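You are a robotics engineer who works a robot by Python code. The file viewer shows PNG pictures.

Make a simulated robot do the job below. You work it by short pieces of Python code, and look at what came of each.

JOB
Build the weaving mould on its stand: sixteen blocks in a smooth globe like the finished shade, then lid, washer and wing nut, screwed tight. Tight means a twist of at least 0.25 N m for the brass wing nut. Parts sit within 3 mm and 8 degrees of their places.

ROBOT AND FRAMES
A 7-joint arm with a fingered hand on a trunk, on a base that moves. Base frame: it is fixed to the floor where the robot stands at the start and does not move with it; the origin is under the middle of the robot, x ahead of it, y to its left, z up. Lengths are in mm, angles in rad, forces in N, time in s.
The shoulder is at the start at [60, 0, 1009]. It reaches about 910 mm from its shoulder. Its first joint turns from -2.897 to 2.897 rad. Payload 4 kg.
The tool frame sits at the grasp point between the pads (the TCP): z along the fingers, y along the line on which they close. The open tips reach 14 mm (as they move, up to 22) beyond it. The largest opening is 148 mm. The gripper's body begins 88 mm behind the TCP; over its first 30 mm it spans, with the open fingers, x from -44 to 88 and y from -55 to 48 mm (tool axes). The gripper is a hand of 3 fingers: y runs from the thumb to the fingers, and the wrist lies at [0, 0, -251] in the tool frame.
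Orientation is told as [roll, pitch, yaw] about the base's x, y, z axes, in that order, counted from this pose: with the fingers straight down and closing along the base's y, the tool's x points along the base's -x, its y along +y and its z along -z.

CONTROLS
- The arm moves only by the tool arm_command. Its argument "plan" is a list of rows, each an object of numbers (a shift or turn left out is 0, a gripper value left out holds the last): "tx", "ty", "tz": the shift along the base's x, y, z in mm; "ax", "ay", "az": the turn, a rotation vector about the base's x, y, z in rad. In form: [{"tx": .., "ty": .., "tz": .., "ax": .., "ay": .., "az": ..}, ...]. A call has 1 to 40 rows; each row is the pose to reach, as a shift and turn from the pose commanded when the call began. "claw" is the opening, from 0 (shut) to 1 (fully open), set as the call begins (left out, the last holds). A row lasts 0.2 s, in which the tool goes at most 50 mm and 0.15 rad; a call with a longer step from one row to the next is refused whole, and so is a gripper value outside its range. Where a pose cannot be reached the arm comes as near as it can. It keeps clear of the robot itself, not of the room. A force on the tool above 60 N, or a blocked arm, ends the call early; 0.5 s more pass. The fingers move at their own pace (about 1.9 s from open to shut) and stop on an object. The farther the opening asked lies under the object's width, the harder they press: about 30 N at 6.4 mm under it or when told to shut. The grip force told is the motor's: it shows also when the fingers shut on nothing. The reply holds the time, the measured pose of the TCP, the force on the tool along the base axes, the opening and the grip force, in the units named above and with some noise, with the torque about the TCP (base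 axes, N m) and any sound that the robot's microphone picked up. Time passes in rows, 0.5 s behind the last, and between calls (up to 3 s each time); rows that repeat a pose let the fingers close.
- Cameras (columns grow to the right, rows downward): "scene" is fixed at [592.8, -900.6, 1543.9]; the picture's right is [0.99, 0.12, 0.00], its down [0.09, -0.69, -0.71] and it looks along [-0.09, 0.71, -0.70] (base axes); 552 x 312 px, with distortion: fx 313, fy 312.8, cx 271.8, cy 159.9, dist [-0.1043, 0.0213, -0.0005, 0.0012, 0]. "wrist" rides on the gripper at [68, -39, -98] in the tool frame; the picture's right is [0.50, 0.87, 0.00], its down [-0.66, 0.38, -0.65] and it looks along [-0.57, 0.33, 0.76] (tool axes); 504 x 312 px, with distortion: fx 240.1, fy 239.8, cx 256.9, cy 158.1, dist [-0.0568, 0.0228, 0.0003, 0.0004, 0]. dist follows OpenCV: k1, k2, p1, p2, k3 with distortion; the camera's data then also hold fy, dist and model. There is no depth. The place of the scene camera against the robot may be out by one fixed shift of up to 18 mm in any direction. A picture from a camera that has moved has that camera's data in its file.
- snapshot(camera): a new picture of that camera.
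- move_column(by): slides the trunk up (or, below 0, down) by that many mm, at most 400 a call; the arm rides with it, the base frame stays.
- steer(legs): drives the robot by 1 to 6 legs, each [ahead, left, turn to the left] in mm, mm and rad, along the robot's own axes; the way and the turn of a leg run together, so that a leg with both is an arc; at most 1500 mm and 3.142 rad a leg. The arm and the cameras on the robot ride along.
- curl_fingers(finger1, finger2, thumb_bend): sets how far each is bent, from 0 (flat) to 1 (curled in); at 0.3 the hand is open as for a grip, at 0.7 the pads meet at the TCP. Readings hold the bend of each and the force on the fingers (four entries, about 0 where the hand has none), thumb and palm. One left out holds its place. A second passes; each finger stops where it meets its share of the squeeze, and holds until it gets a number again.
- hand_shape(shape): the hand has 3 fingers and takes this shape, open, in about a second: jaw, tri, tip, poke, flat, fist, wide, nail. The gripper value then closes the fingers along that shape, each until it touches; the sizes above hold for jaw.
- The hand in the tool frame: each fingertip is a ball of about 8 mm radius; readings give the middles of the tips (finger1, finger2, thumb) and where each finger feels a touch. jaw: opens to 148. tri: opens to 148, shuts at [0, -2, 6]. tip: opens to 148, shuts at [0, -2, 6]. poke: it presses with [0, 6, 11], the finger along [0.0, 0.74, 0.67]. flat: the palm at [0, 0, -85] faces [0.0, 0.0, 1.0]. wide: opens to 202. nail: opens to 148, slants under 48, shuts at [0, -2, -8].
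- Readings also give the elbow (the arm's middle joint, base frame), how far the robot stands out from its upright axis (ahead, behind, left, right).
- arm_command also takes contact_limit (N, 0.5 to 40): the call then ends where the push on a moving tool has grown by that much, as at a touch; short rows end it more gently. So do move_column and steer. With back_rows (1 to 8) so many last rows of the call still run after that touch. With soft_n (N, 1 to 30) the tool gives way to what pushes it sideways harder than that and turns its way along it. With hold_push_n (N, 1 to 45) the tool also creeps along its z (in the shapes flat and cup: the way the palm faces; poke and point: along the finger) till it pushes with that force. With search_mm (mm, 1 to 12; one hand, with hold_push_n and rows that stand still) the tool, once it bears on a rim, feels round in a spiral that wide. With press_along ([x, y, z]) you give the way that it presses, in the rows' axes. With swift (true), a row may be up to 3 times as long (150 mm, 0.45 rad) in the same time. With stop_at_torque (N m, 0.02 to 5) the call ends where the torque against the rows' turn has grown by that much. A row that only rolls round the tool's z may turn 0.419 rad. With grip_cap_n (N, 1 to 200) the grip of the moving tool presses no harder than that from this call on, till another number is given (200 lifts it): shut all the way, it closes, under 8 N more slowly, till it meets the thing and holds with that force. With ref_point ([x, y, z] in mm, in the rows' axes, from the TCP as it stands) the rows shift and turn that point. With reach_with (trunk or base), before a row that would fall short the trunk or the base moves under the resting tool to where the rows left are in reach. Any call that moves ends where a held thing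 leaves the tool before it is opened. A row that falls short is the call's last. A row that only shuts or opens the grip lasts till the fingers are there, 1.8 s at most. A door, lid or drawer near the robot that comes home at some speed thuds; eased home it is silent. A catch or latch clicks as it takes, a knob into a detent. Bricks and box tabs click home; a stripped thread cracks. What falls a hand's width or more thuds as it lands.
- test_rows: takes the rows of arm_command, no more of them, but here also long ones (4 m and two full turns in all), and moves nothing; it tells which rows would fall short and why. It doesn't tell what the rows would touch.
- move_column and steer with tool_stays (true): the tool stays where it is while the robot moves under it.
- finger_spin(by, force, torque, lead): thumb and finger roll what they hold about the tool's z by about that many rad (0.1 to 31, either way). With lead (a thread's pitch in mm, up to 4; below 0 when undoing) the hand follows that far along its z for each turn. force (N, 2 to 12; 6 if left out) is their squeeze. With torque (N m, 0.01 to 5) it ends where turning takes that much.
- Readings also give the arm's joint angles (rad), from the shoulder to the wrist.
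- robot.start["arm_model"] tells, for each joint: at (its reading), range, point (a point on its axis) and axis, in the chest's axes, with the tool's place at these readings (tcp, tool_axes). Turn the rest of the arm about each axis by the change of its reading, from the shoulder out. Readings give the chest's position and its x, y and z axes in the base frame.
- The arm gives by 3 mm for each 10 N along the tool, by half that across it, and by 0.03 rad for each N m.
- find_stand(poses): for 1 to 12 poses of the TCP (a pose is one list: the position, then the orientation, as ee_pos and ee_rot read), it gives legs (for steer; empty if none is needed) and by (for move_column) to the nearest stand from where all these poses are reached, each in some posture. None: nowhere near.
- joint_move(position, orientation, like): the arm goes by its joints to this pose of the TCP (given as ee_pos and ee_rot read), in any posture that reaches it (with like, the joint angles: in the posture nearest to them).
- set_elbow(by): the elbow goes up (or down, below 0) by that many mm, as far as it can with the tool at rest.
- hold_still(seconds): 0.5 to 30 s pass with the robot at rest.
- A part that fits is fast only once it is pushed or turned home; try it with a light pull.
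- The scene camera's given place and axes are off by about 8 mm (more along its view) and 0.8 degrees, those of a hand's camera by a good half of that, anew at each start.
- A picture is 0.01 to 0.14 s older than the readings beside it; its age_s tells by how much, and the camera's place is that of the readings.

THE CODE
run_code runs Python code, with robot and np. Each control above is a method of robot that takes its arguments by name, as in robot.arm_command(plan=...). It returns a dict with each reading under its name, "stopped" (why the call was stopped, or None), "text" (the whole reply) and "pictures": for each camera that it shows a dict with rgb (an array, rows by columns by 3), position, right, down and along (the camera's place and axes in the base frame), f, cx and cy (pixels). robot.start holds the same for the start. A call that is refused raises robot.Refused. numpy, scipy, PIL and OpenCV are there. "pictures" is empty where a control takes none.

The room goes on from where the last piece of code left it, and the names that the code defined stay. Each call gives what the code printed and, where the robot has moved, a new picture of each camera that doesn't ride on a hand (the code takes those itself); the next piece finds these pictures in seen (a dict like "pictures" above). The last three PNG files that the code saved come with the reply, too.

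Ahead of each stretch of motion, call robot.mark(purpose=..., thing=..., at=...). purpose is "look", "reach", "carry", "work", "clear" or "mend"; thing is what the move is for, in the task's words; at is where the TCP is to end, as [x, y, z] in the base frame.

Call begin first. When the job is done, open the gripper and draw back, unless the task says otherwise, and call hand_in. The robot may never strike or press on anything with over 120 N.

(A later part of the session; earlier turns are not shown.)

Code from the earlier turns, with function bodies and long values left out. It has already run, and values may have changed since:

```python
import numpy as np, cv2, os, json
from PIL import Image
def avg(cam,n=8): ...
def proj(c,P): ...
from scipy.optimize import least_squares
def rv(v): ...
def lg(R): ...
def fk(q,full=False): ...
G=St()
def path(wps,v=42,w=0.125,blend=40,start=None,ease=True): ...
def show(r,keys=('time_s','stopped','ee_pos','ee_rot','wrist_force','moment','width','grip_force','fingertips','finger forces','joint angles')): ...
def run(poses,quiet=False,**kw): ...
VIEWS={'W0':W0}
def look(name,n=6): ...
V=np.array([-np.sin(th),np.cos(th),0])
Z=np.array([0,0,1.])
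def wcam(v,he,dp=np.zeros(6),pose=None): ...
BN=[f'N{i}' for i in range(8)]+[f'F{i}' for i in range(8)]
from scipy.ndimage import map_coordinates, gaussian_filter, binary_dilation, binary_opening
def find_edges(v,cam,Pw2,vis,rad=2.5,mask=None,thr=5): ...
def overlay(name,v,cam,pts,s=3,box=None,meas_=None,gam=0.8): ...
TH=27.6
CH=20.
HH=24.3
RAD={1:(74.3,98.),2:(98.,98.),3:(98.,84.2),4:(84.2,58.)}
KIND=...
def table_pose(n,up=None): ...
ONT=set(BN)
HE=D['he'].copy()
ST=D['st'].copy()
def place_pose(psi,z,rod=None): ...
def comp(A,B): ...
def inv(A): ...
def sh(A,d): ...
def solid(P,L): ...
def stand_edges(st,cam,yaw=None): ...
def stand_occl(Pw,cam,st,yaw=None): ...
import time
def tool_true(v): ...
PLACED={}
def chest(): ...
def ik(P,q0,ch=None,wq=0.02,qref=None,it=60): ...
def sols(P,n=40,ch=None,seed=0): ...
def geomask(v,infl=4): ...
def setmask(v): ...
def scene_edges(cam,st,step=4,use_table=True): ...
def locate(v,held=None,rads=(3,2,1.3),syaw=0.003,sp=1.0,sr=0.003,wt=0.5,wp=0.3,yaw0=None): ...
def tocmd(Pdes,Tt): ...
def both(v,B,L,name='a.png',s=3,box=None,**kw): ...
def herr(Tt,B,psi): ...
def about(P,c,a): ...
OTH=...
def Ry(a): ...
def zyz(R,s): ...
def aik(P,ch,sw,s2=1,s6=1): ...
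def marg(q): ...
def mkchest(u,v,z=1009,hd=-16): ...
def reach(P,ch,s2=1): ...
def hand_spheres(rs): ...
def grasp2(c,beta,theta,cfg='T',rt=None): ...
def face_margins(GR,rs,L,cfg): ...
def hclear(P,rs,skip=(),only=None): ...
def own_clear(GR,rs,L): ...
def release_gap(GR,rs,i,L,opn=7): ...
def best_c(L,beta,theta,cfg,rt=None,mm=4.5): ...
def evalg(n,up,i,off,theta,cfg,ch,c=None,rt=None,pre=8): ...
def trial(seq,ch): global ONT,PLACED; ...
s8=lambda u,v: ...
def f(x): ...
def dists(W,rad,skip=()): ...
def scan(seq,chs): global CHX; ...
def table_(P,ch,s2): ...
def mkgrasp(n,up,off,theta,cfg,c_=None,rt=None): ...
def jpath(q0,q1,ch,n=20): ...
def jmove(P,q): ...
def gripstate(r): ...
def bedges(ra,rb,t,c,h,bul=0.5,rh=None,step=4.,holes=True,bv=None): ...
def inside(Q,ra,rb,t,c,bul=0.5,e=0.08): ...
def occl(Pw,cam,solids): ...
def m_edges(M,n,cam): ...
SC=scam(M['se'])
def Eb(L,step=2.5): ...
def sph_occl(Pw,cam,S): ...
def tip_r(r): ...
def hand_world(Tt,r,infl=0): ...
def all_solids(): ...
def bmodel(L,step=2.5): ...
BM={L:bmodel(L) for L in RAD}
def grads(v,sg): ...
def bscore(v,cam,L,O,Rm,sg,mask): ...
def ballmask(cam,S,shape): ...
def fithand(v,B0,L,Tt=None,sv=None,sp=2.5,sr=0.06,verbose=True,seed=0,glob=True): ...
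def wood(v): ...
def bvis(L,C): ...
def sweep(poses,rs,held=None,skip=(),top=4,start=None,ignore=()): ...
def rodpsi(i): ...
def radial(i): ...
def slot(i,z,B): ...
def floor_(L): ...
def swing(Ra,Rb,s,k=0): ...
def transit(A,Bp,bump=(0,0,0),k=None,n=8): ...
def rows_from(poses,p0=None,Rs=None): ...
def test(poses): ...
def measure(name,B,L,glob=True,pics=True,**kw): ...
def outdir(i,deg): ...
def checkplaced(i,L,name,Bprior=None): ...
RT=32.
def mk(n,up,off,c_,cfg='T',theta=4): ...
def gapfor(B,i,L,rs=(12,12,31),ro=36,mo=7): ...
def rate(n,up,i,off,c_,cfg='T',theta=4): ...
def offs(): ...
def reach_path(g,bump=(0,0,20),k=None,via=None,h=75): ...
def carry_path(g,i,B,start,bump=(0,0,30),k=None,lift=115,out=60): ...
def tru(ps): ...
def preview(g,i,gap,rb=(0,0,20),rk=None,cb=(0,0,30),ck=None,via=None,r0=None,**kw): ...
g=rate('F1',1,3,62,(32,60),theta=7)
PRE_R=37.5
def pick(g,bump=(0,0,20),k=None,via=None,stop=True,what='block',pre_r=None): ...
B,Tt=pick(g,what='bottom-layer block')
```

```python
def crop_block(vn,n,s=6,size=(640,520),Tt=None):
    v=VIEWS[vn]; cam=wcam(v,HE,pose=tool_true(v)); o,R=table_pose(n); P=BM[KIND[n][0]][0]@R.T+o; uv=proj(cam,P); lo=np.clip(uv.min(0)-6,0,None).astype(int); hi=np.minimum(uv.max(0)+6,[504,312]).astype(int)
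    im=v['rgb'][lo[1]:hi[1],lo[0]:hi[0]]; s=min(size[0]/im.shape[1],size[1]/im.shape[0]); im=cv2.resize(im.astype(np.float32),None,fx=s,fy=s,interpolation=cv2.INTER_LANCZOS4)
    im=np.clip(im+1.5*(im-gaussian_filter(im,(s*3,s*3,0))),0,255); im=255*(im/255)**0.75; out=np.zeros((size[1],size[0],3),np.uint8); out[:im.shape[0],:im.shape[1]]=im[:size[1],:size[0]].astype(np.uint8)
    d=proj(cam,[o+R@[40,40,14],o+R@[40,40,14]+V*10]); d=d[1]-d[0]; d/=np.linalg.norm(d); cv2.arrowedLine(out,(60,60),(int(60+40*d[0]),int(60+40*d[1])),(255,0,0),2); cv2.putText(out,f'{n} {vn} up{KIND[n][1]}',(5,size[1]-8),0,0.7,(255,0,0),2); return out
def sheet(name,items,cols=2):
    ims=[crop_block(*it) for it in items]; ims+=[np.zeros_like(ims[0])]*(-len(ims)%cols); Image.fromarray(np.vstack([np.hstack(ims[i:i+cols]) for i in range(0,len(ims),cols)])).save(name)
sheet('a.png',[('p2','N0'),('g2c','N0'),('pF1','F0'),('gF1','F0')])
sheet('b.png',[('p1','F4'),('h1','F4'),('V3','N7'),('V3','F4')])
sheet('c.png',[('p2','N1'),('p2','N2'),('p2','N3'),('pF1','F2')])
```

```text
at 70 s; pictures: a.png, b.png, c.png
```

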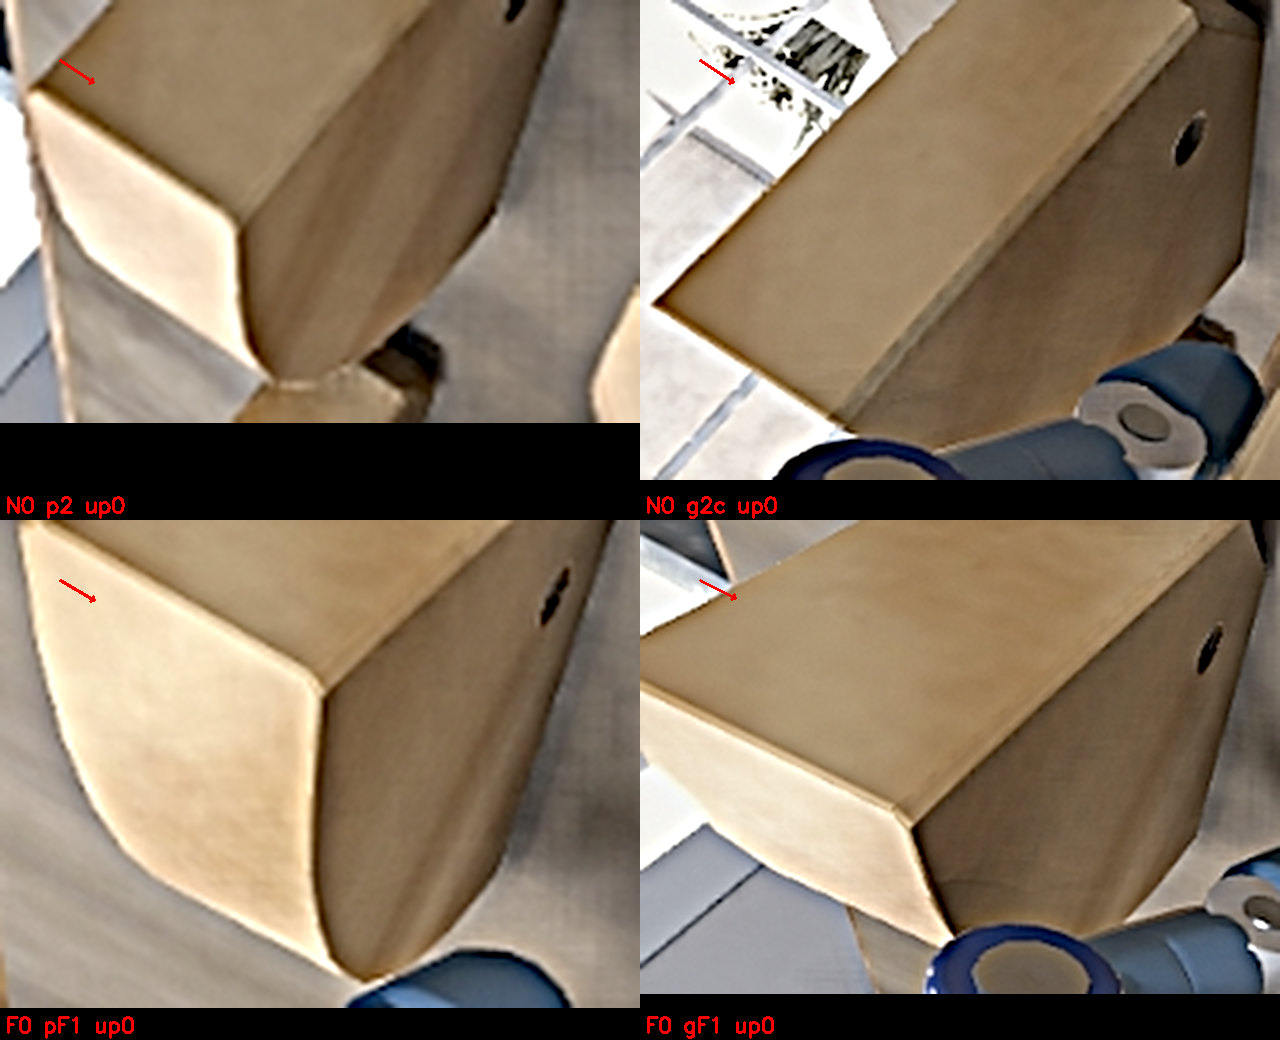

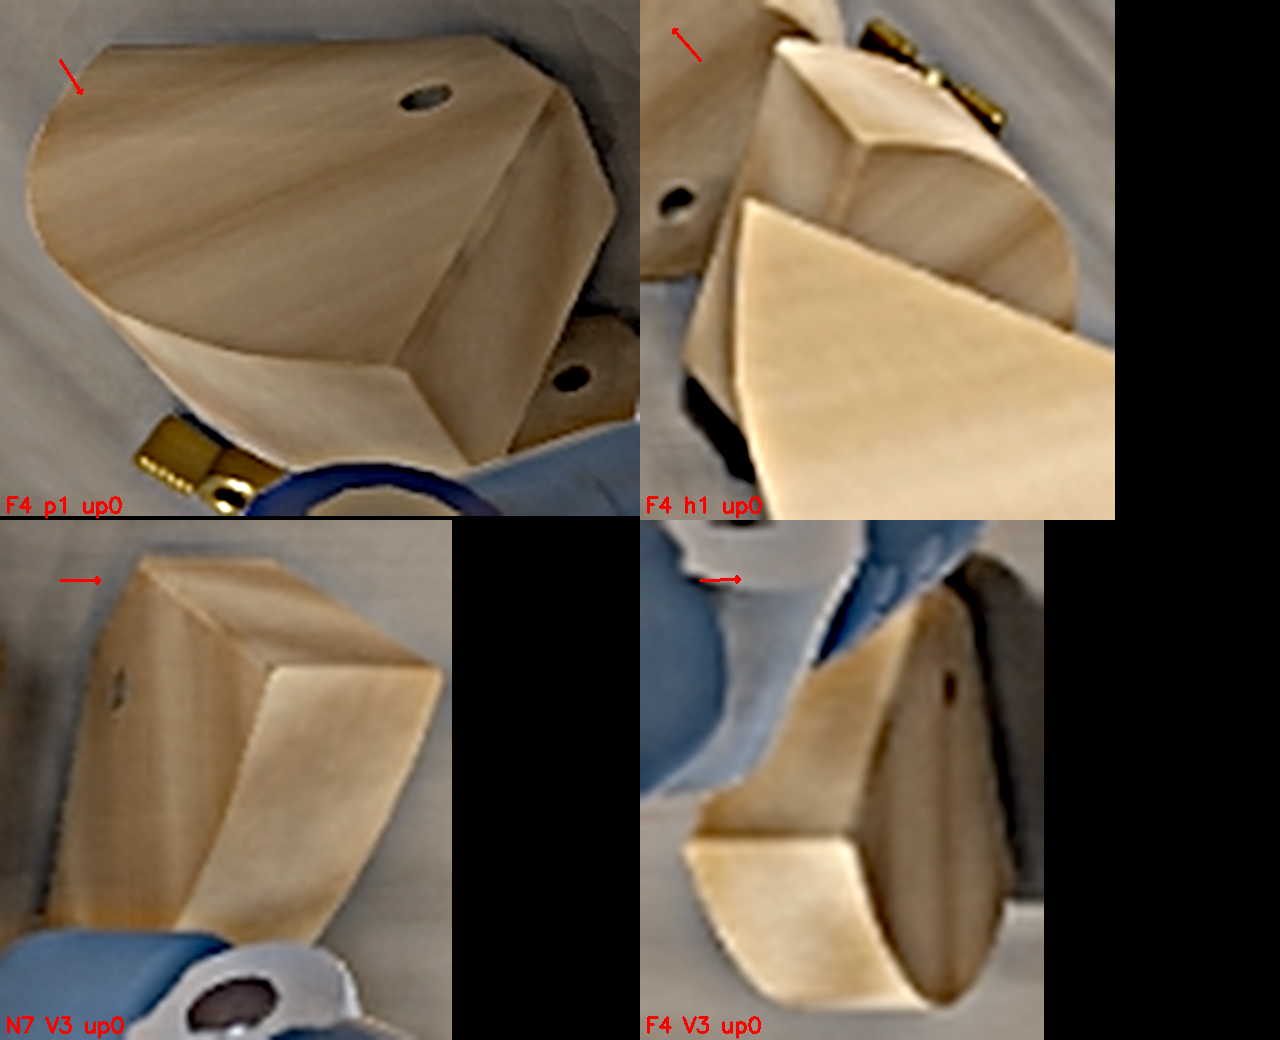

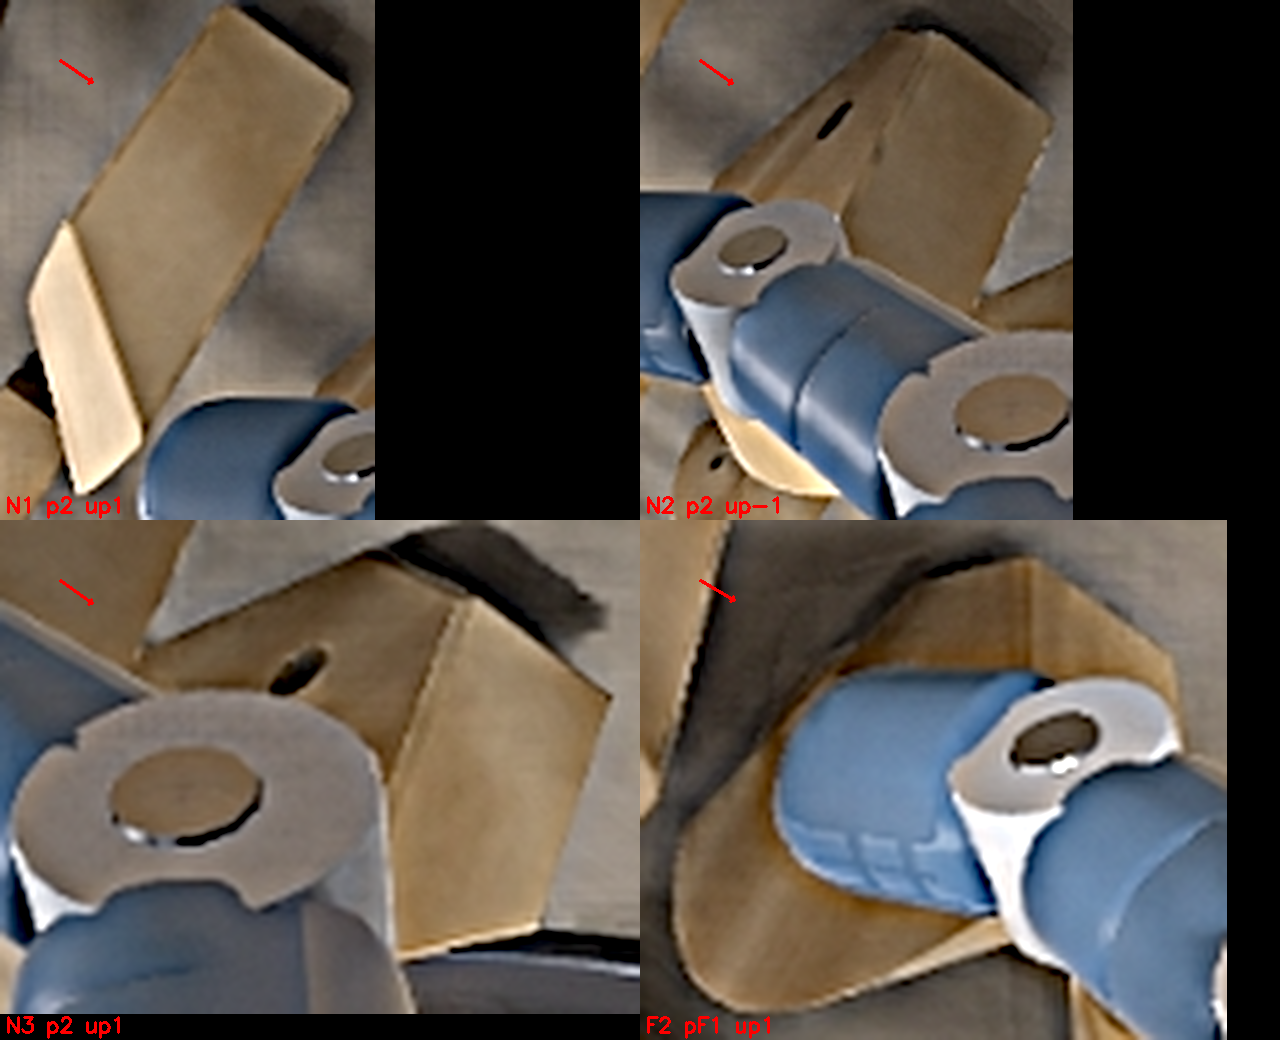

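```python
YAW={}
def placed_pose(i,L): 
    y=YAW.get((i,L),0.); psi=ST[2]+i*np.pi/2; return place_pose(psi+y,ST[8]+(L-1)*TH,ST[:2]+ST[3]*np.array([np.cos(psi),np.sin(psi)]))
def scene_edges(cam,st,step=4,use_table=True):
    E_={L:Eb(L,step) for L in RAD}; P=[];K=[];S=[]
    e,k=stand_edges(st,cam); P.append(e); K.append(k)
    for (i,L) in PLACED:
        o,R=placed_pose(i,L); P.append(E_[L][0]@R.T+o); K.append(np.array(['placed']*len(E_[L][1]))); S.append(solid((o,R),L))
    for n in sorted(ONT):
        o,R=table_pose(n); L=KIND[n][0]; S.append(solid((o,R),L))
        if use_table: P.append(E_[L][0]@R.T+o); K.append(np.array(['table']*len(E_[L][1])))
    return np.concatenate(P),np.concatenate(K),S
def arm_spheres(r):
    q=np.array(r['joint angles']); cp=np.array(r['chest position']); cR=np.array(r['chest axes']).T; p,R,ps_,ax=fk(q,True); J=ps_@cR.T+cp; S=[]
    for A_,B_,ra in ((J[1],J[3],62),(J[3],J[5],58)):
        for s in np.linspace(0,1,12): S.append(np.r_[A_+(B_-A_)*s,ra])
    return np.array(S)
def fit_placed(i,L,v,Tt,held=None,pic=None):
    """yaw about the rod and height of a placed block, from the scene and wrist pictures"""
    psi=rodpsi(i); rod=ST[:2]+ST[3]*radial(i)[:2]; sv=v['sv']; oth=[solid(table_pose(n),KIND[n][0]) for n in ONT]+[solid(placed_pose(*k),k[1]) for k in PLACED if k!=(i,L)]
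    if held is not None: hp=comp(Tt,held[0]); oth.append((hp[0]-hp[1]@[1.5,1.5,1],hp[1],RAD[held[1]][0]+4,RAD[held[1]][1]+4,TH+2,CH+1))
    HS=np.r_[hand_world(Tt,v['r'],4),arm_spheres(v['r'])]; cams=[(sv,SC,ballmask(SC,HS,sv['rgb'].shape[:2])),(v,wcam(v,HE,pose=Tt),v['mask'])]
    P_=lambda x:place_pose(psi+x[0],floor_(L)+x[1],rod+x[2:4]); best=None
    for y0 in (-0.05,-0.025,0,0.025,0.05):
        x=np.array([y0,0,0,0.])
        for rad in (2.,1.2):
            sets=[]; Pw=P_(x)
            for vw,cm,mk in cams:
                Pb,Tg,w=[a_[0] for a_ in bvis(L,(Pw[1].T@(cm['position']-Pw[0]))[None])]; W2=np.stack([Pb,Pb+Tg*1e-3],1)@Pw[1].T+Pw[0]; vis=(w>0.5)
                vis[vis]&=~occl(W2[vis,0],cm,oth)&~stand_occl(W2[vis,0],cm,ST); e=find_edges(vw,cm,W2,vis,rad if vw is v else rad*0.7,mk,5); sets.append((cm,Pb[e[0]],e))
            def rr_(x): Pw=P_(x); return np.concatenate([((proj(cm,Pb@Pw[1].T+Pw[0])-e[1])*e[2]).sum(1)*np.sqrt(e[3]) for cm,Pb,e in sets])
            def f(x): r=rr_(x)/0.25; return np.r_[np.sign(r)*np.sqrt(np.log1p(r*r))*0.5,x[0]/0.06,x[1]/0.8,x[2:]/0.5]
            s_=least_squares(f,x,x_scale=[.01,1,1,1]); x=s_.x
        sc=np.exp(-(rr_(x)/0.3)**2).sum()
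        if best is None or sc>best[0]: best=(sc,x,np.sqrt(np.diag(np.linalg.inv(s_.jac.T@s_.jac))),[len(s[1]) for s in sets])
    sc,x,sd,n=best; print(f'placed rod{i} L{L}: yaw {np.degrees(x[0]):.1f}+-{np.degrees(sd[0]):.1f} dz {x[1]:.1f} dxy {x[2:].round(1)} n {n} good {sc:.0f}')
    if sd[0]<0.012: YAW[(i,L)]=x[0]
    return x
v=VIEWS['gF1']; fit_placed(0,1,v,Tt,(B,1)); fit_placed(2,1,v,Tt,(B,1))
def carry(g,i,B,Tt,bump=(0,0,30),k=None,what='block',**kw):
    G.off=G.p-Tt[0]; cur=(G.p.copy(),G.R.copy()); L=g['L']; ps,hov=carry_path(g,i,B,cur,bump,k,**kw); cl=sweep(tru(ps)[1:],[12,12,31],(B,L),top=3); t=test(ps+[sh(hov,-Z*(ST[4]+12-floor_(L)-26))]); print(len(ps),cl,t)
    if 'every row' not in t or cl[0][0]<3: print('NOT MOVED'); return None
    robot.mark(purpose='carry',thing=what,at=slot(i,floor_(L)+24,B)[0].tolist())
    r=run(ps); B,Tt=measure('h'+g['n'],B,L); print('hole',herr(Tt,B,rodpsi(i)))
    for j in ((i+1)%4,(i-1)%4):
        if (j,L) in PLACED: fit_placed(j,L,VIEWS['h'+g['n']],Tt,(B,L))
    return B,Tt
B,Tt=carry(g,3,B,Tt,what='bottom-layer block')
```

```text
placed rod0 L1: yaw 0.1+-0.5 dz -0.0 dxy [-0.2  0.6] n [122, 23] good 108
placed rod2 L1: yaw 0.0+-1.8 dz 0.3 dxy [-0.1  0.1] n [34, 0] good 20
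21 [(11.3, 'post', 'held', 19), (11.5, 'stud', 'held', 19), (16.4, 'rod', 'held', 19)] every row is in reach
time_s=74.2; stopped=None; ee_pos=[526.4, -267.8, 931.9]; ee_rot=[1.486, 0.012, -1.382]; wrist_force=[0.1, 0.5, -1.2]; moment=[0.0, 0.05, 0.03]; width=31.7; grip_force=19.6; fingertips=[[8.0, 8.6, 2.0], [-6.8, 8.2, 2.3], [-0.1, -28.9, 6.1]]; finger forces=[12.9, 13.5, 0.0, 0.1, 26.7, 0.0]; joint angles=[0.773, 0.593, -0.195, 2.442, -1.129, -1.538, 0.162]
hand {'sc': [432, 432, 432], 'd': array([-1. ,  0.1, -1.8]), 'rot': array([-1.1, -2.1,  0.6])} {'n': [154, 99], 'med': [0.16, 0.27], 'soff': array([-0.08, -0.01]), 'd': array([-0.,  0., -0.]), 'sdhole': array([0.14, 0.11, 0.06]), 'sdrot': array([0.14, 0.08, 0.11]), 'tilt': 2.4, 'tp': array([-0.2, -0.1,  0.8])}
locate {'n': 242, 'nst': 64, 'med': 0.22, 'd': array([ 0.08,  0.15, -0.87]), 'mrad': array([-3.5, -1.4, -0.1]), 'yaw': -0.03, 'sd': array([0.3 , 0.08, 0.11, 0.15])} cmd-true [-0.7 -0.3  0.8]
hole (array([  0.06,   1.44, 905.11]), array([-0.8 , -2.22,  0.41]))
placed rod0 L1: yaw -0.2+-0.4 dz -0.6 dxy [-0.2  0.5] n [110, 30] good 97
placed rod2 L1: yaw 0.8+-1.3 dz 0.0 dxy [0.2 0. ] n [39, 0] good 28
at 74 s; pictures: scene, a.png, b.png
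```

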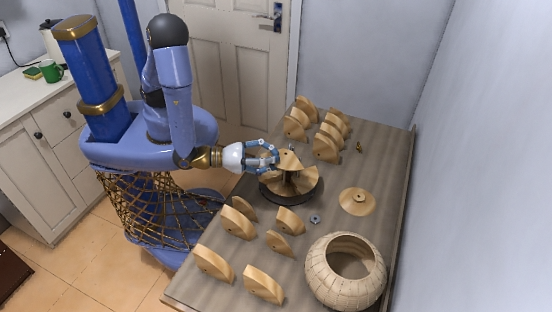

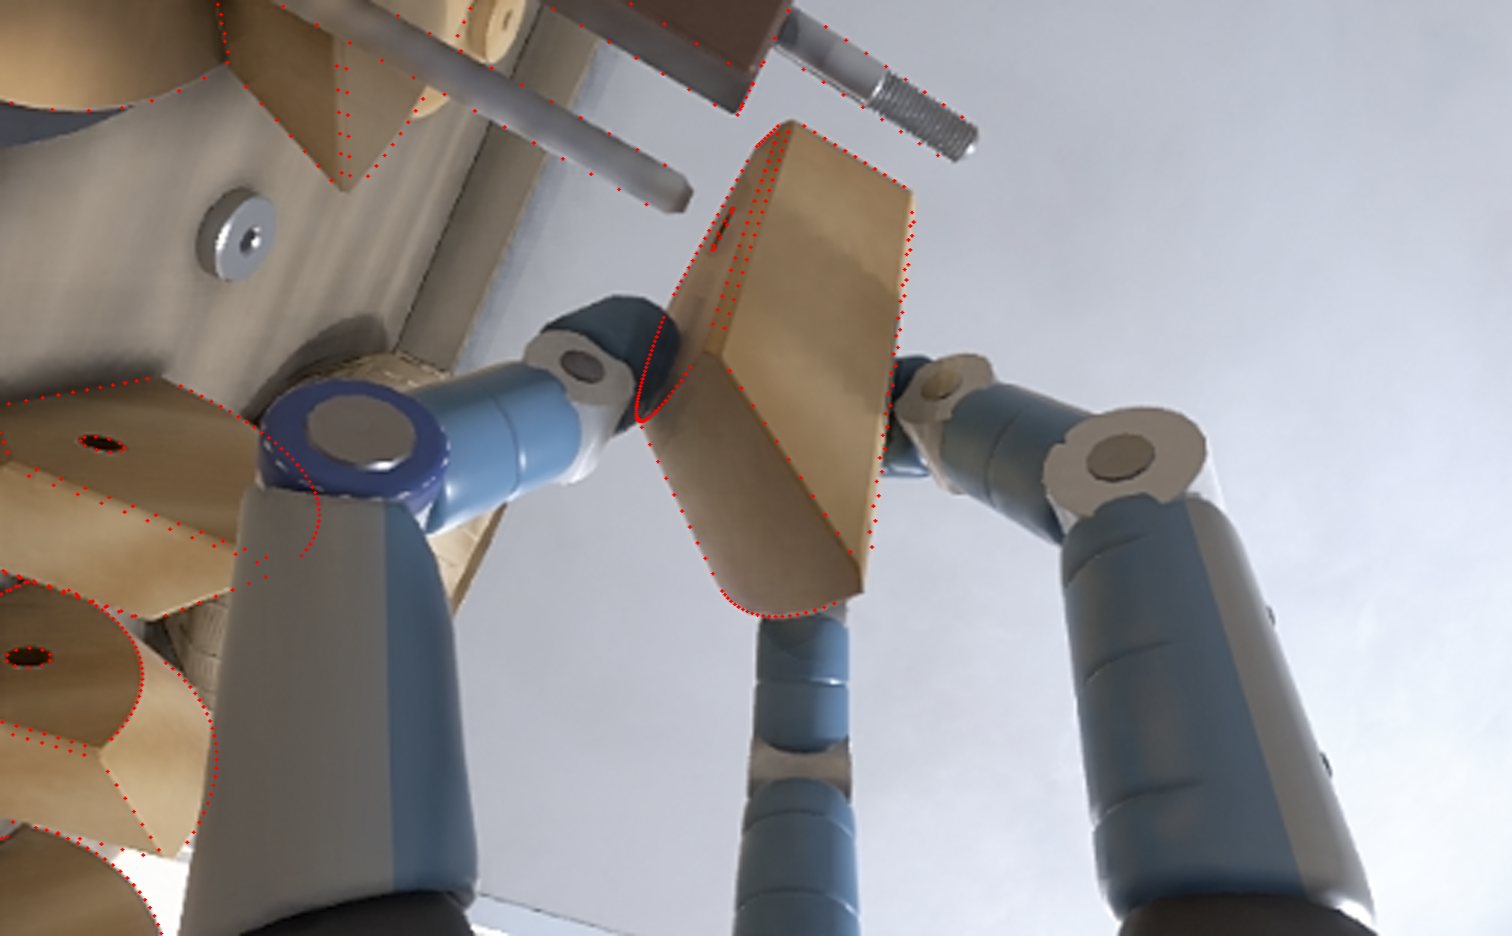

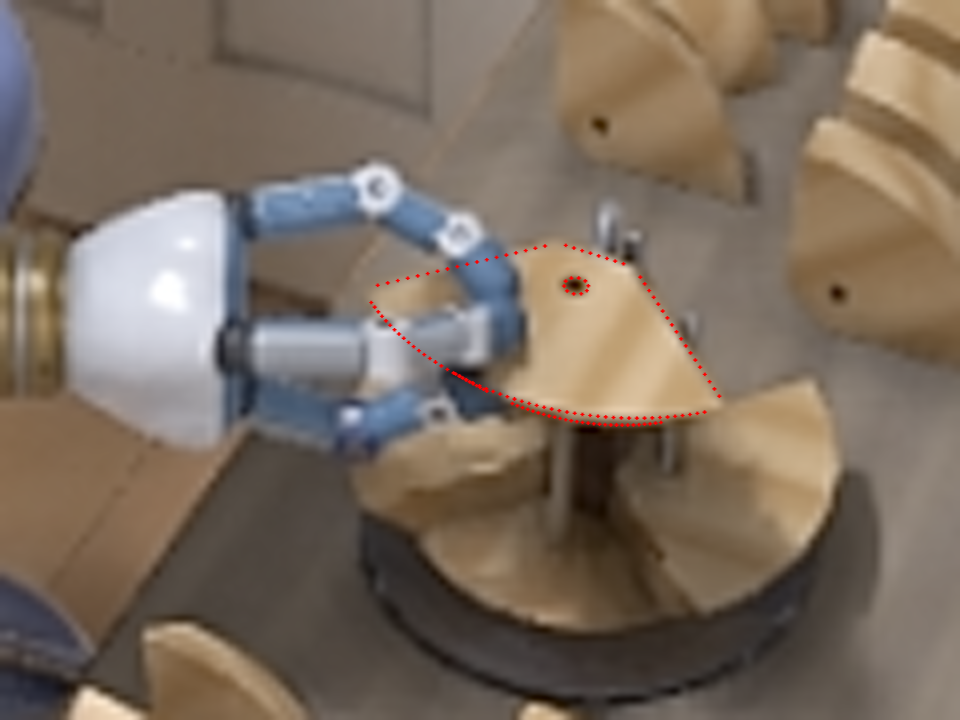

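```python
def slot(i,z,B,yaw=0.): return comp(place_pose(rodpsi(i)+yaw,z,ST[:2]+ST[3]*radial(i)[:2]),inv(B))
def herr(Tt,B,psi):
    P=comp(Tt,B); e=comp(inv(place_pose(psi,0)),P); return (e[0]+e[1]@[HH,HH,0]-[HH,HH,0]).round(2),np.degrees(lg(e[1])).round(2)
def lower(g,i,B,Tt,gap=None,yaw=None,lim=5,ro=None,check=True):
    L=g['L']; gp,why=gapfor(B,i,L,rs=tip_r(G.r),ro=ro or PRE_R); gap=gp if gap is None else gap
    if yaw is None: ys=[YAW.get((j,L),0.) for j in ((i+1)%4,(i-1)%4) if (j,L) in PLACED]; yaw=float(np.mean(ys)) if len(ys)==2 else 0.
    m0=tocmd(slot(i,ST[4]+7,B,yaw),Tt); m1=tocmd(slot(i,ST[4]+2,B,yaw),Tt); dn=tocmd(slot(i,floor_(L)+gap,B,yaw),Tt)
    ps=[m0,m1]+path([dn],v=5,ease=False,start=m1); print('gap',gap,why,'yaw',round(np.degrees(yaw),1),test(ps))
    r=run(ps,contact_limit=lim)
    if check or r['stopped']: B,Tt=measure('d'+g['n'],B,L,glob=bool(r['stopped'])); h=herr(Tt,B,rodpsi(i)); print('hole',h,'gap',round(h[0][2]-floor_(L),1))
    else: Tt=(Tt[0]+(dn[0]-(tocmd(Tt,Tt)[0] if 0 else dn[0])),Tt[1])
    return B,Tt
def outplan(i,B,Tt,ro,L,mix=0.,dist=None,rise=0,end=55):
    Pb=comp(Tt,B); tips=np.array(G.r['fingertips'])@Tt[1].T+Tt[0]; low=tips[tips[:,2]<Pb[0][2]+14]; rod=np.r_[ST[:2]+ST[3]*radial(i)[:2],0]
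    d=(low.mean(0)-rod)*[1,1,0]; d/=np.linalg.norm(d); bk=-Tt[1][:,2]*[1,1,0]; bk/=np.linalg.norm(bk); d=(1-mix)*d+mix*bk; d/=np.linalg.norm(d)
    if dist is None:
        for dist in np.arange(5,120,2.):
            q=(low+d*dist-Pb[0])@Pb[1]
            if np.all(np.hypot(q[:,0],q[:,1])>max(RAD[L])+11): break
    s=np.array([2,6,12,19,27,36,46,57,68,80,92.]); s=np.r_[s[s<dist-3],dist]
    return [d*x+Z*rise*x/dist for x in s]+[d*(dist+7)+Z*(rise+10),d*(dist+12)+Z*(rise+30),d*(dist+14)+Z*(rise+end)]
def release(g,i,B,Tt,ro=None,wait=4,what='block',go=True,**kw):
    L=g['L']; ro=ro or PRE_R; P0=(G.p.copy(),G.R.copy()); ds=outplan(i,B,Tt,ro,L,**kw); ps=[P0]*wait+[sh(P0,d) for d in ds]
    cl=sweep([sh(Tt,d) for d in ds],[ro]*3,top=3,start=Tt); PLACED[(i,L)]=g['n']; c2=sweep([sh(Tt,d) for d in ds[-4:]],[ro]*3,top=1); del PLACED[(i,L)]; t=test(ps); print(cl,c2,t)
    if not go or 'every row' not in t or cl[0][0]<0.3: print('NOT MOVED'); return None
    robot.mark(purpose='clear',thing=what,at=ps[-1][0].tolist())
    r=run(ps,claw=(2*ro-16)/148); print([l for l in r['text'].split('\n') if ':' not in l or 'sound' in l]); PLACED[(i,L)]=g['n']
    Tt=checkplaced(i,L,'r'+g['n']); fit_placed(i,L,VIEWS['r'+g['n']],Tt); G.off=G.p-Tt[0]; return Tt
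def checkplaced(i,L,name):
    v=look(name,6); setmask(v); sv=avg('scene',8); v['sv']=sv; Tt,yw,info,pw=locate(v); cam=wcam(v,HE,pose=Tt); overlay('a.png',v,cam,pw,2)
    PW,K,S=scene_edges(SC,ST,use_table=False); vis=~occl(PW[:,0],SC,S)&~stand_occl(PW[:,0],SC,ST)&(K=='placed'); overlay('b.png',sv,SC,PW[vis,0],10,(250,135,326,212))
    for f_ in ('c.png',):
        if os.path.exists(f_): os.remove(f_)
    return Tt
YAW[(2,1)]=np.radians(0.8)
B,Tt=lower(g,3,B,Tt)
```

```text
gap 28.0 ('plate', 'Th') yaw 0.3 every row is in reach
time_s=78.4; stopped=None; ee_pos=[525.6, -265.4, 843.6]; ee_rot=[1.536, 0.018, -1.38]; wrist_force=[-1.7, -3.1, 0.6]; moment=[-0.04, 0.04, -0.06]; width=31.7; grip_force=20.0; fingertips=[[8.0, 8.6, 2.0], [-6.8, 8.2, 2.3], [0.1, -27.5, 6.0]]; finger forces=[13.0, 14.2, 0.0, 0.0, 26.9, 0.0]; joint angles=[0.813, 0.951, -0.14, 2.334, -1.096, -1.702, -0.054]
hand {'sc': None, 'd': array([ 0.3, -0.5, -0.4]), 'rot': array([ 0.2, -0.1, -0.8])} {'n': [71, 84], 'med': [0.14, 0.14], 'soff': array([0. , 0.1]), 'd': array([-0.,  0.,  0.]), 'sdhole': array([0.2 , 0.17, 0.19]), 'sdrot': array([0.36, 0.22, 0.23]), 'tilt': 2.3, 'tp': array([0.9, 0.4, 0.9])}
locate {'n': 158, 'nst': 83, 'med': 0.2, 'd': array([-0.92, -0.14, -0.93]), 'mrad': array([-2.1,  0.3,  1. ]), 'yaw': 0.01, 'sd': array([0.11, 0.09, 0.09, 0.11])} cmd-true [-0.6 -0.9 -1.5]
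hole (array([ -0.18,  -0.79, 817.92]), array([-0.15,  0.31, -0.25])) gap 30.1
at 78 s; pictures: scene, a.png, b.png
```

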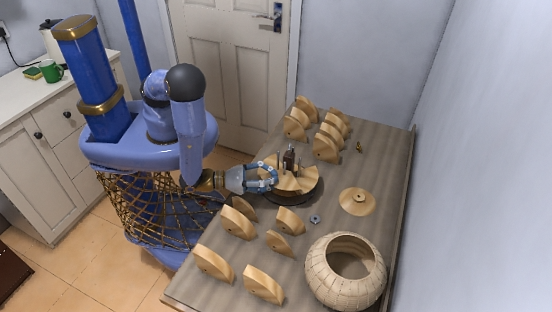

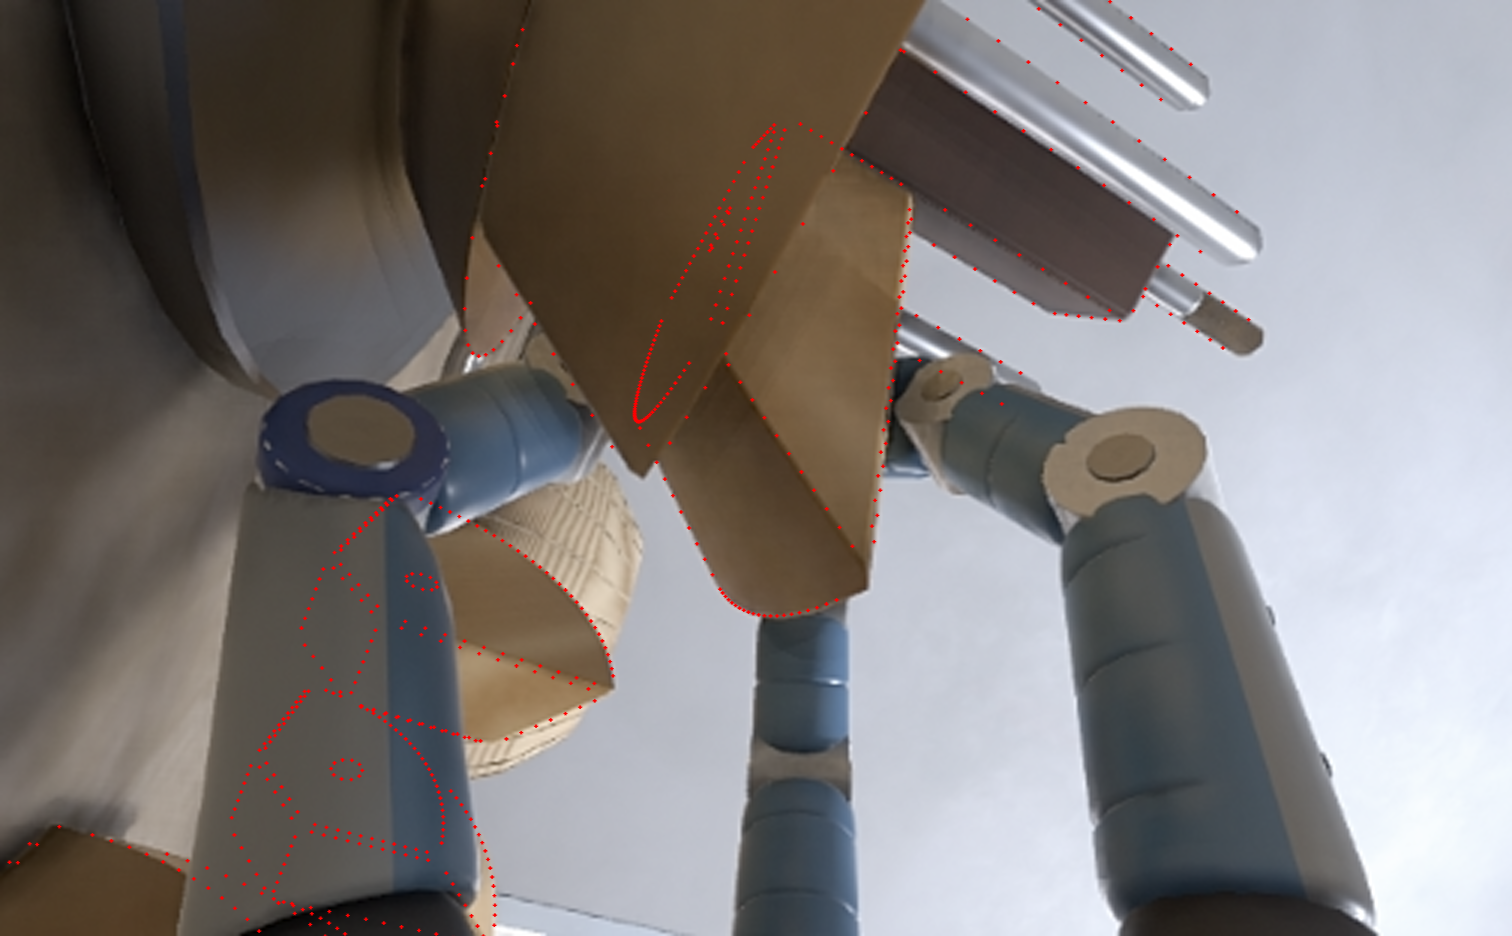

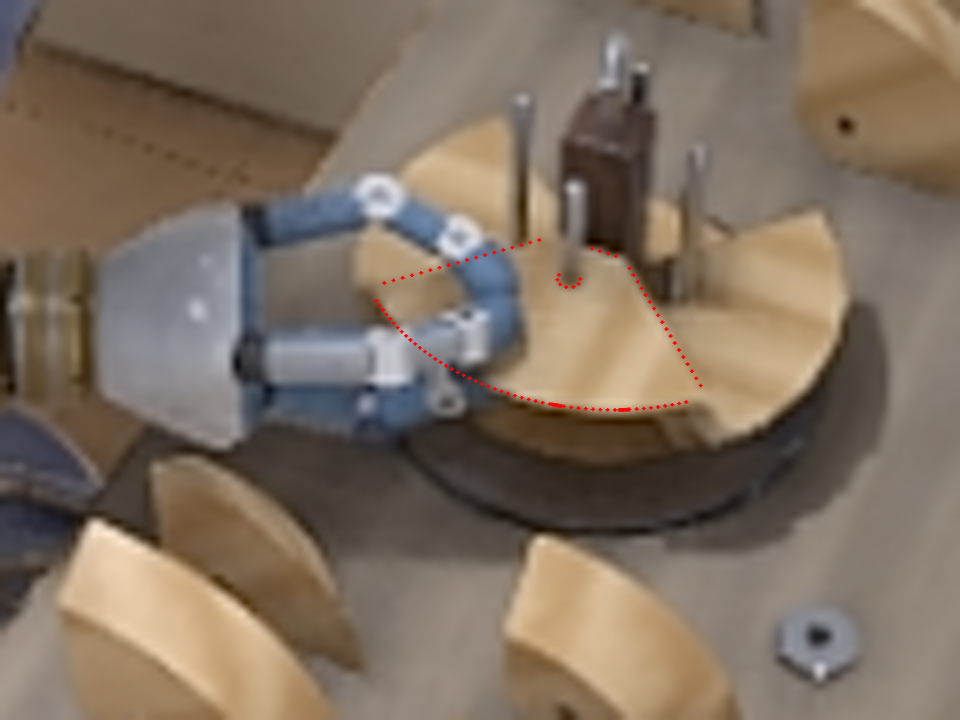

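```python
for mix in (0,0.5,1): release(g,3,B,Tt,go=False,mix=mix)
```

```text
[(-0.7, 'N3', 'palm', 6), (3.9, 'plate', 'Th', 0), (7.7, 'foot', 'Th', 0)] [(2.4, 'N3', 'palm', 0)] every row is in reach
NOT MOVED
[(3.9, 'plate', 'Th', 0), (5.4, 'N3', 'palm', 5), (7.7, 'foot', 'Th', 0)] [(8.7, 'P3L1', 'Th', 1)] every row is in reach
NOT MOVED
[(3.9, 'plate', 'Th', 0), (7.6, 'foot', 'Th', 0), (8.1, 'P2L1', 'Th', 5)] [(8.8, 'P2L1', 'Th', 1)] every row is in reach
NOT MOVED
at 78 s; pictures: scene
```

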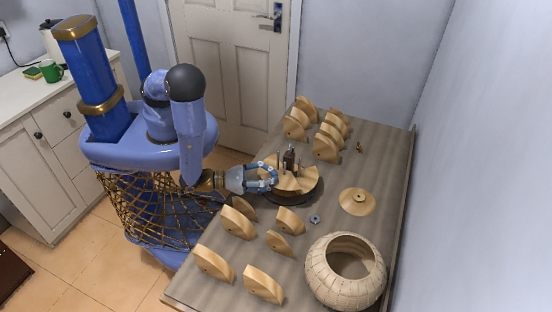

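```python
Tt=release(g,3,B,Tt,mix=0.75,what='bottom-layer block')
```

```text
[(3.9, 'plate', 'Th', 0), (7.6, 'N3', 'palm', 3), (7.7, 'foot', 'Th', 0)] [(8.3, 'P3L1', 'Th', 1)] every row is in reach
time_s=85.9; stopped=None; ee_pos=[462.4, -288.5, 896.5]; ee_rot=[1.532, 0.018, -1.38]; wrist_force=[0.5, 0.2, -0.8]; moment=[-0.02, 0.02, -0.02]; width=57.9; grip_force=0.0; fingertips=[[32.1, 18.8, 5.6], [-32.1, 17.9, 6.1], [-0.1, -38.0, 6.0]]; finger forces=[0.0, 0.0, 0.1, 0.1, 0.0, 0.0]; joint angles=[0.958, 0.763, -0.237, 2.443, -1.326, -1.703, 0.01]
[]
placed rod3 L1: yaw 0.8+-0.5 dz -0.1 dxy [0.7 0.1] n [100, 79] good 123
at 86 s; pictures: scene, a.png, b.png
```

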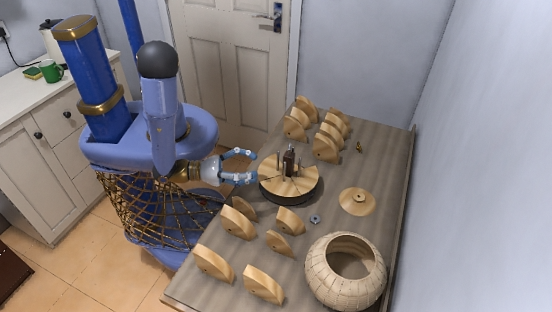

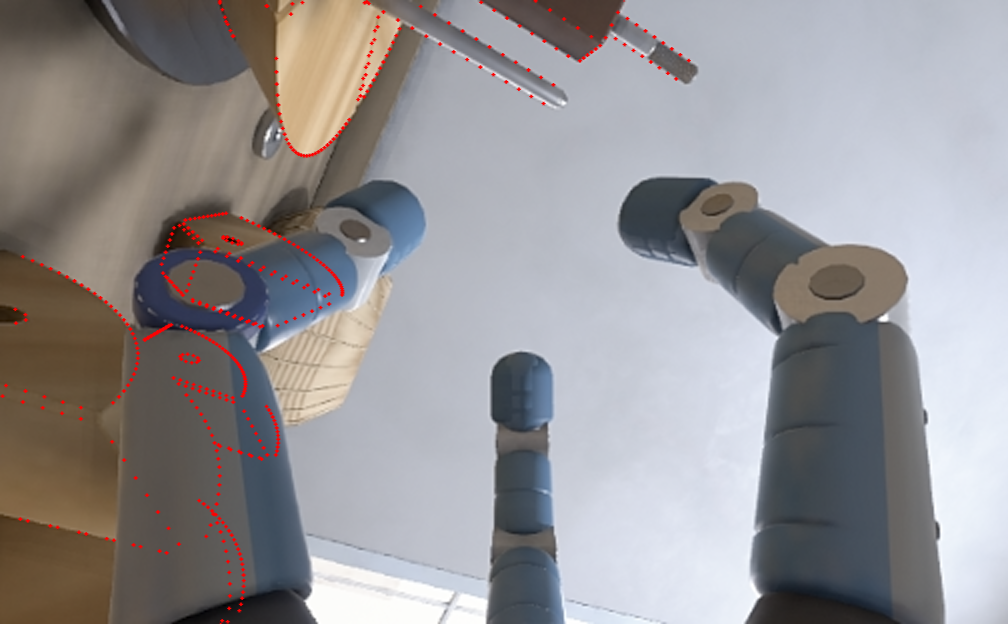

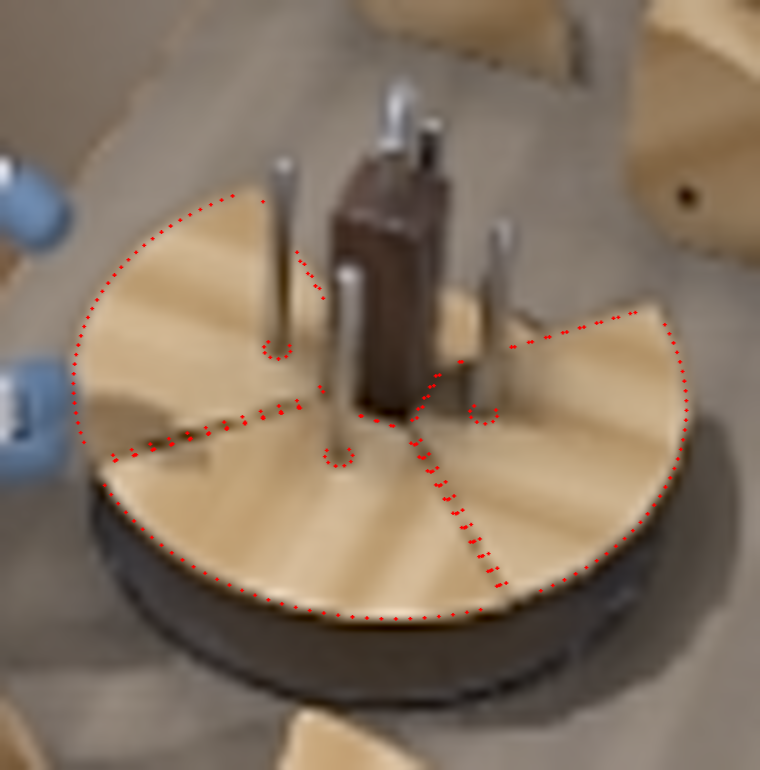

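```python
g=rate('F7',-1,1,57,(34,59),theta=5)
for rk in (None,1,-1):
    print(rk); ps,pk=preview(g,1,28,rb=(0,0,110),rk=rk)
```

```text
F7 L1 rod1 off57 T (34, 59) m [24. 19.  7.] own 2.9 pick (10.4, 'F6', 'F1') gap 24.0 ('plate', 'Th') (18.3, 'rod', 'F2') IK 1.06 0.3 0.2
None
reach 22 [(5.0, 'F7', 'Th', 20), (10.4, 'F6', 'F1', 21), (22.0, 'rod', 'Th', 3)]
carry 20 [(11.3, 'post', 'held', 18), (11.5, 'stud', 'held', 18), (16.4, 'rod', 'held', 18), (24.1, 'F6', 'F2', 0)]
split at 11 22 would fall short: row 1, 2, 3, 4, 5, 6, 7, 8, 9, 10, 11, 12, 13, 14, 15, 16, 17, 18, 19, 20, 21, 22 (row 1: joint 4 at its end (1 is at the shoulder); short by 19.0 mm and 0.07 rad; another posture of the arm reaches the last pose; with reach_with the robot looks for a place from which the rows are in reach)
1
reach 71 [(5.0, 'F7', 'Th', 70), (10.4, 'F6', 'F1', 70), (28.7, 'rod', 'F2', 15)]
carry 20 [(11.3, 'post', 'held', 18), (11.5, 'stud', 'held', 18), (16.4, 'rod', 'held', 18), (24.1, 'F6', 'F2', 0)]
split at 24 32 would fall short: row 3, 4, 5, 6, 7, 8, 9, 10, 11, 12, 13, 14, 15, 17, 18, 19, 20, 21, 22, 23, 24, 25, 26, 27, 28, 29, 30, 31, 32 (row 3: joint 4 at its end (1 is at the shoulder); short by 23.0 mm and 0.314 rad; another posture of the arm reaches the last pose; with reach_with the robot looks for a place from which the rows are in reach)
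-1
reach 40 [(5.0, 'F7', 'Th', 39), (10.4, 'F6', 'F1', 39), (23.4, 'stud', 'Th', 10)]
carry 20 [(11.3, 'post', 'held', 18), (11.5, 'stud', 'held', 18), (16.4, 'rod', 'held', 18), (24.1, 'F6', 'F2', 0)]
split at 20 31 would fall short: row 3, 4, 5, 6 (row 3: joint 4 at its end (1 is at the shoulder); short by 33.0 mm and 0.244 rad; another posture of the arm reaches the last pose; with reach_with the robot looks for a place from which the rows are in reach)
at 86 s; pictures: scene
```

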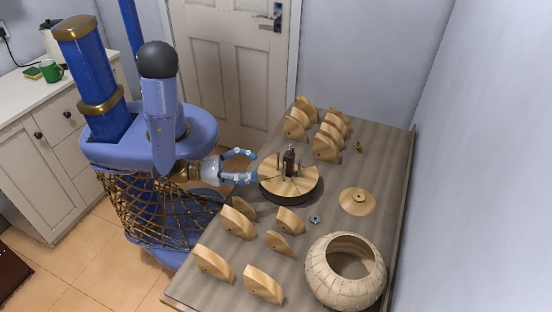

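```python
def goal_qs(P,q0,ch,mm=0.12):
    out=[]
    for sw in range(-60,61,10):
        for s6 in (1,-1):
            o=aik(P,ch,np.radians(sw),1,s6)
            if o is None: continue
            m=marg(o[0])
            if m>mm: dq=np.abs(o[0]-q0); out.append((float(np.linalg.norm(dq*[1,1,1,1,.7,.8,.6]))+2.0*max(0,0.4-m)+abs(sw)/120,o[0]))
    return sorted(out,key=lambda t:t[0])
def jtransit(A,Bp,q0,q1,ch,bump=(0,0,0),n=12):
    jp=jpath(q0,q1,ch,n); d0,d1=A[0]-jp[0][0],Bp[0]-jp[-1][0]; w0,w1=lg(A[1]@jp[0][1].T),lg(Bp[1]@jp[-1][1].T)
    return [(p+d0*(1-s)+d1*s+np.array(bump)*np.sin(np.pi*s),rv(w0*(1-s)+w1*s)@R) for s,(p,R) in zip(np.linspace(0,1,n+1),jp)][1:]
def auto_path(start,q0,head,tail,rs,held=None,after=(),need=18,prefix=(),verbose=True,ntry=4):
    """start -> head waypoints -> arc -> tail waypoints; picks the shortest clear arc that the arm can follow"""
    ch=chest(); A=head[-1] if head else start; qa,e=ik(A,q0,ch); cands=[]; gq=goal_qs(tail[0],qa,ch,0.03); seen=[]
    for cost,q1 in gq:
        if any(np.abs(q1-q).max()<0.6 for q in seen): continue
        seen.append(q1)
        if len(seen)>ntry: break
        for mode in ('mix','joint'):
            for bz in (0,30,60,100,150):
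                tr=jtransit(A,tail[0],qa,q1,ch,(0,0,bz))
                if mode=='mix':
                    n=len(tr); tr=[(p*0.4+0.6*(A[0]+(tail[0][0]-A[0])*(j+1)/n+Z*bz*np.sin(np.pi*(j+1)/n)),R) for j,(p,R) in enumerate(tr)]
                cl=sweep(tru(tr),rs,held,top=1,start=tru([A])[0])[0]; ends=min(sweep(tru([A]),rs,held,top=1)[0][0],sweep(tru([tail[0]]),rs,held,top=1)[0][0])
                if cl[0]>=min(need,ends-2): break
            else: continue
            ps=path(list(head)+tr+list(tail[1:]),blend=45,start=start); cands.append((len(ps)+cost,ps,q1,mode,bz,cl))
    for c_,ps,q1,mode,bz,cl in sorted(cands,key=lambda t:t[0]):
        allp=list(prefix)+ps; st=int(np.ceil(len(allp)/(40-len(after)))); t=test(allp[::-1][::st][::-1]+list(after))
        if verbose: print(' ',len(ps),mode,bz,q1.round(1),cl,t[:150])
        if 'every row' in t: return ps,q1
    return None,None
def plan_reach(g,head=(),r0=None):
    cur=(G.p.copy(),G.R.copy()); pk=sh(g['pk'],offs()); a_=g['e']+Z; a_/=np.linalg.norm(a_); g['a']=a_
    return auto_path(cur,np.array(G.r['joint angles']),list(head),[sh(pk,a_*90),sh(pk,a_*48)],[r0 or PRE_R]*3,after=[pk])
def plan_carry(g,i,B,start,q0,prefix=(),lift=112,out=55,gap=26):
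    up=sh(start,Z*lift); hov=sh(slot(i,ST[4]+12,B),offs()); pre=sh(hov,radial(i)*out*g.get('outk',1)+Z*24); L=g['L']
    return auto_path(start,q0,[up],[pre,hov],[12,12,31],(B,L),after=[sh(slot(i,floor_(L)+gap,B),offs())],prefix=prefix)
def preview(g,i,gap=26,head=(),**kw):
    ps,q1=plan_reach(g,head)
    if ps is None: return None
    ONT.discard(g['n']); pk=sh(g['pk'],offs()); pc,q2=plan_carry(g,i,inv(g['GR']),pk,q1,prefix=ps+[pk],gap=gap,**kw); ONT.add(g['n']); return ps
t0=time.time(); ps=preview(g,1,head=[sh((G.p,G.R),[10,-5,40])]); print(time.time()-t0)
```

```text
24 mix 150 [-0.3  0.8  0.   1.1 -0.1  1.1  2.2] (35.5, 'F7', 'F2', 11) every row is in reach
  21 mix 60 [-0.5  0.6  0.   2.2 -1.7  1.4  2.8] (23.3, 'F6', 'held', 0) every row is in reach
11.944398403167725
at 86 s; pictures: scene
```

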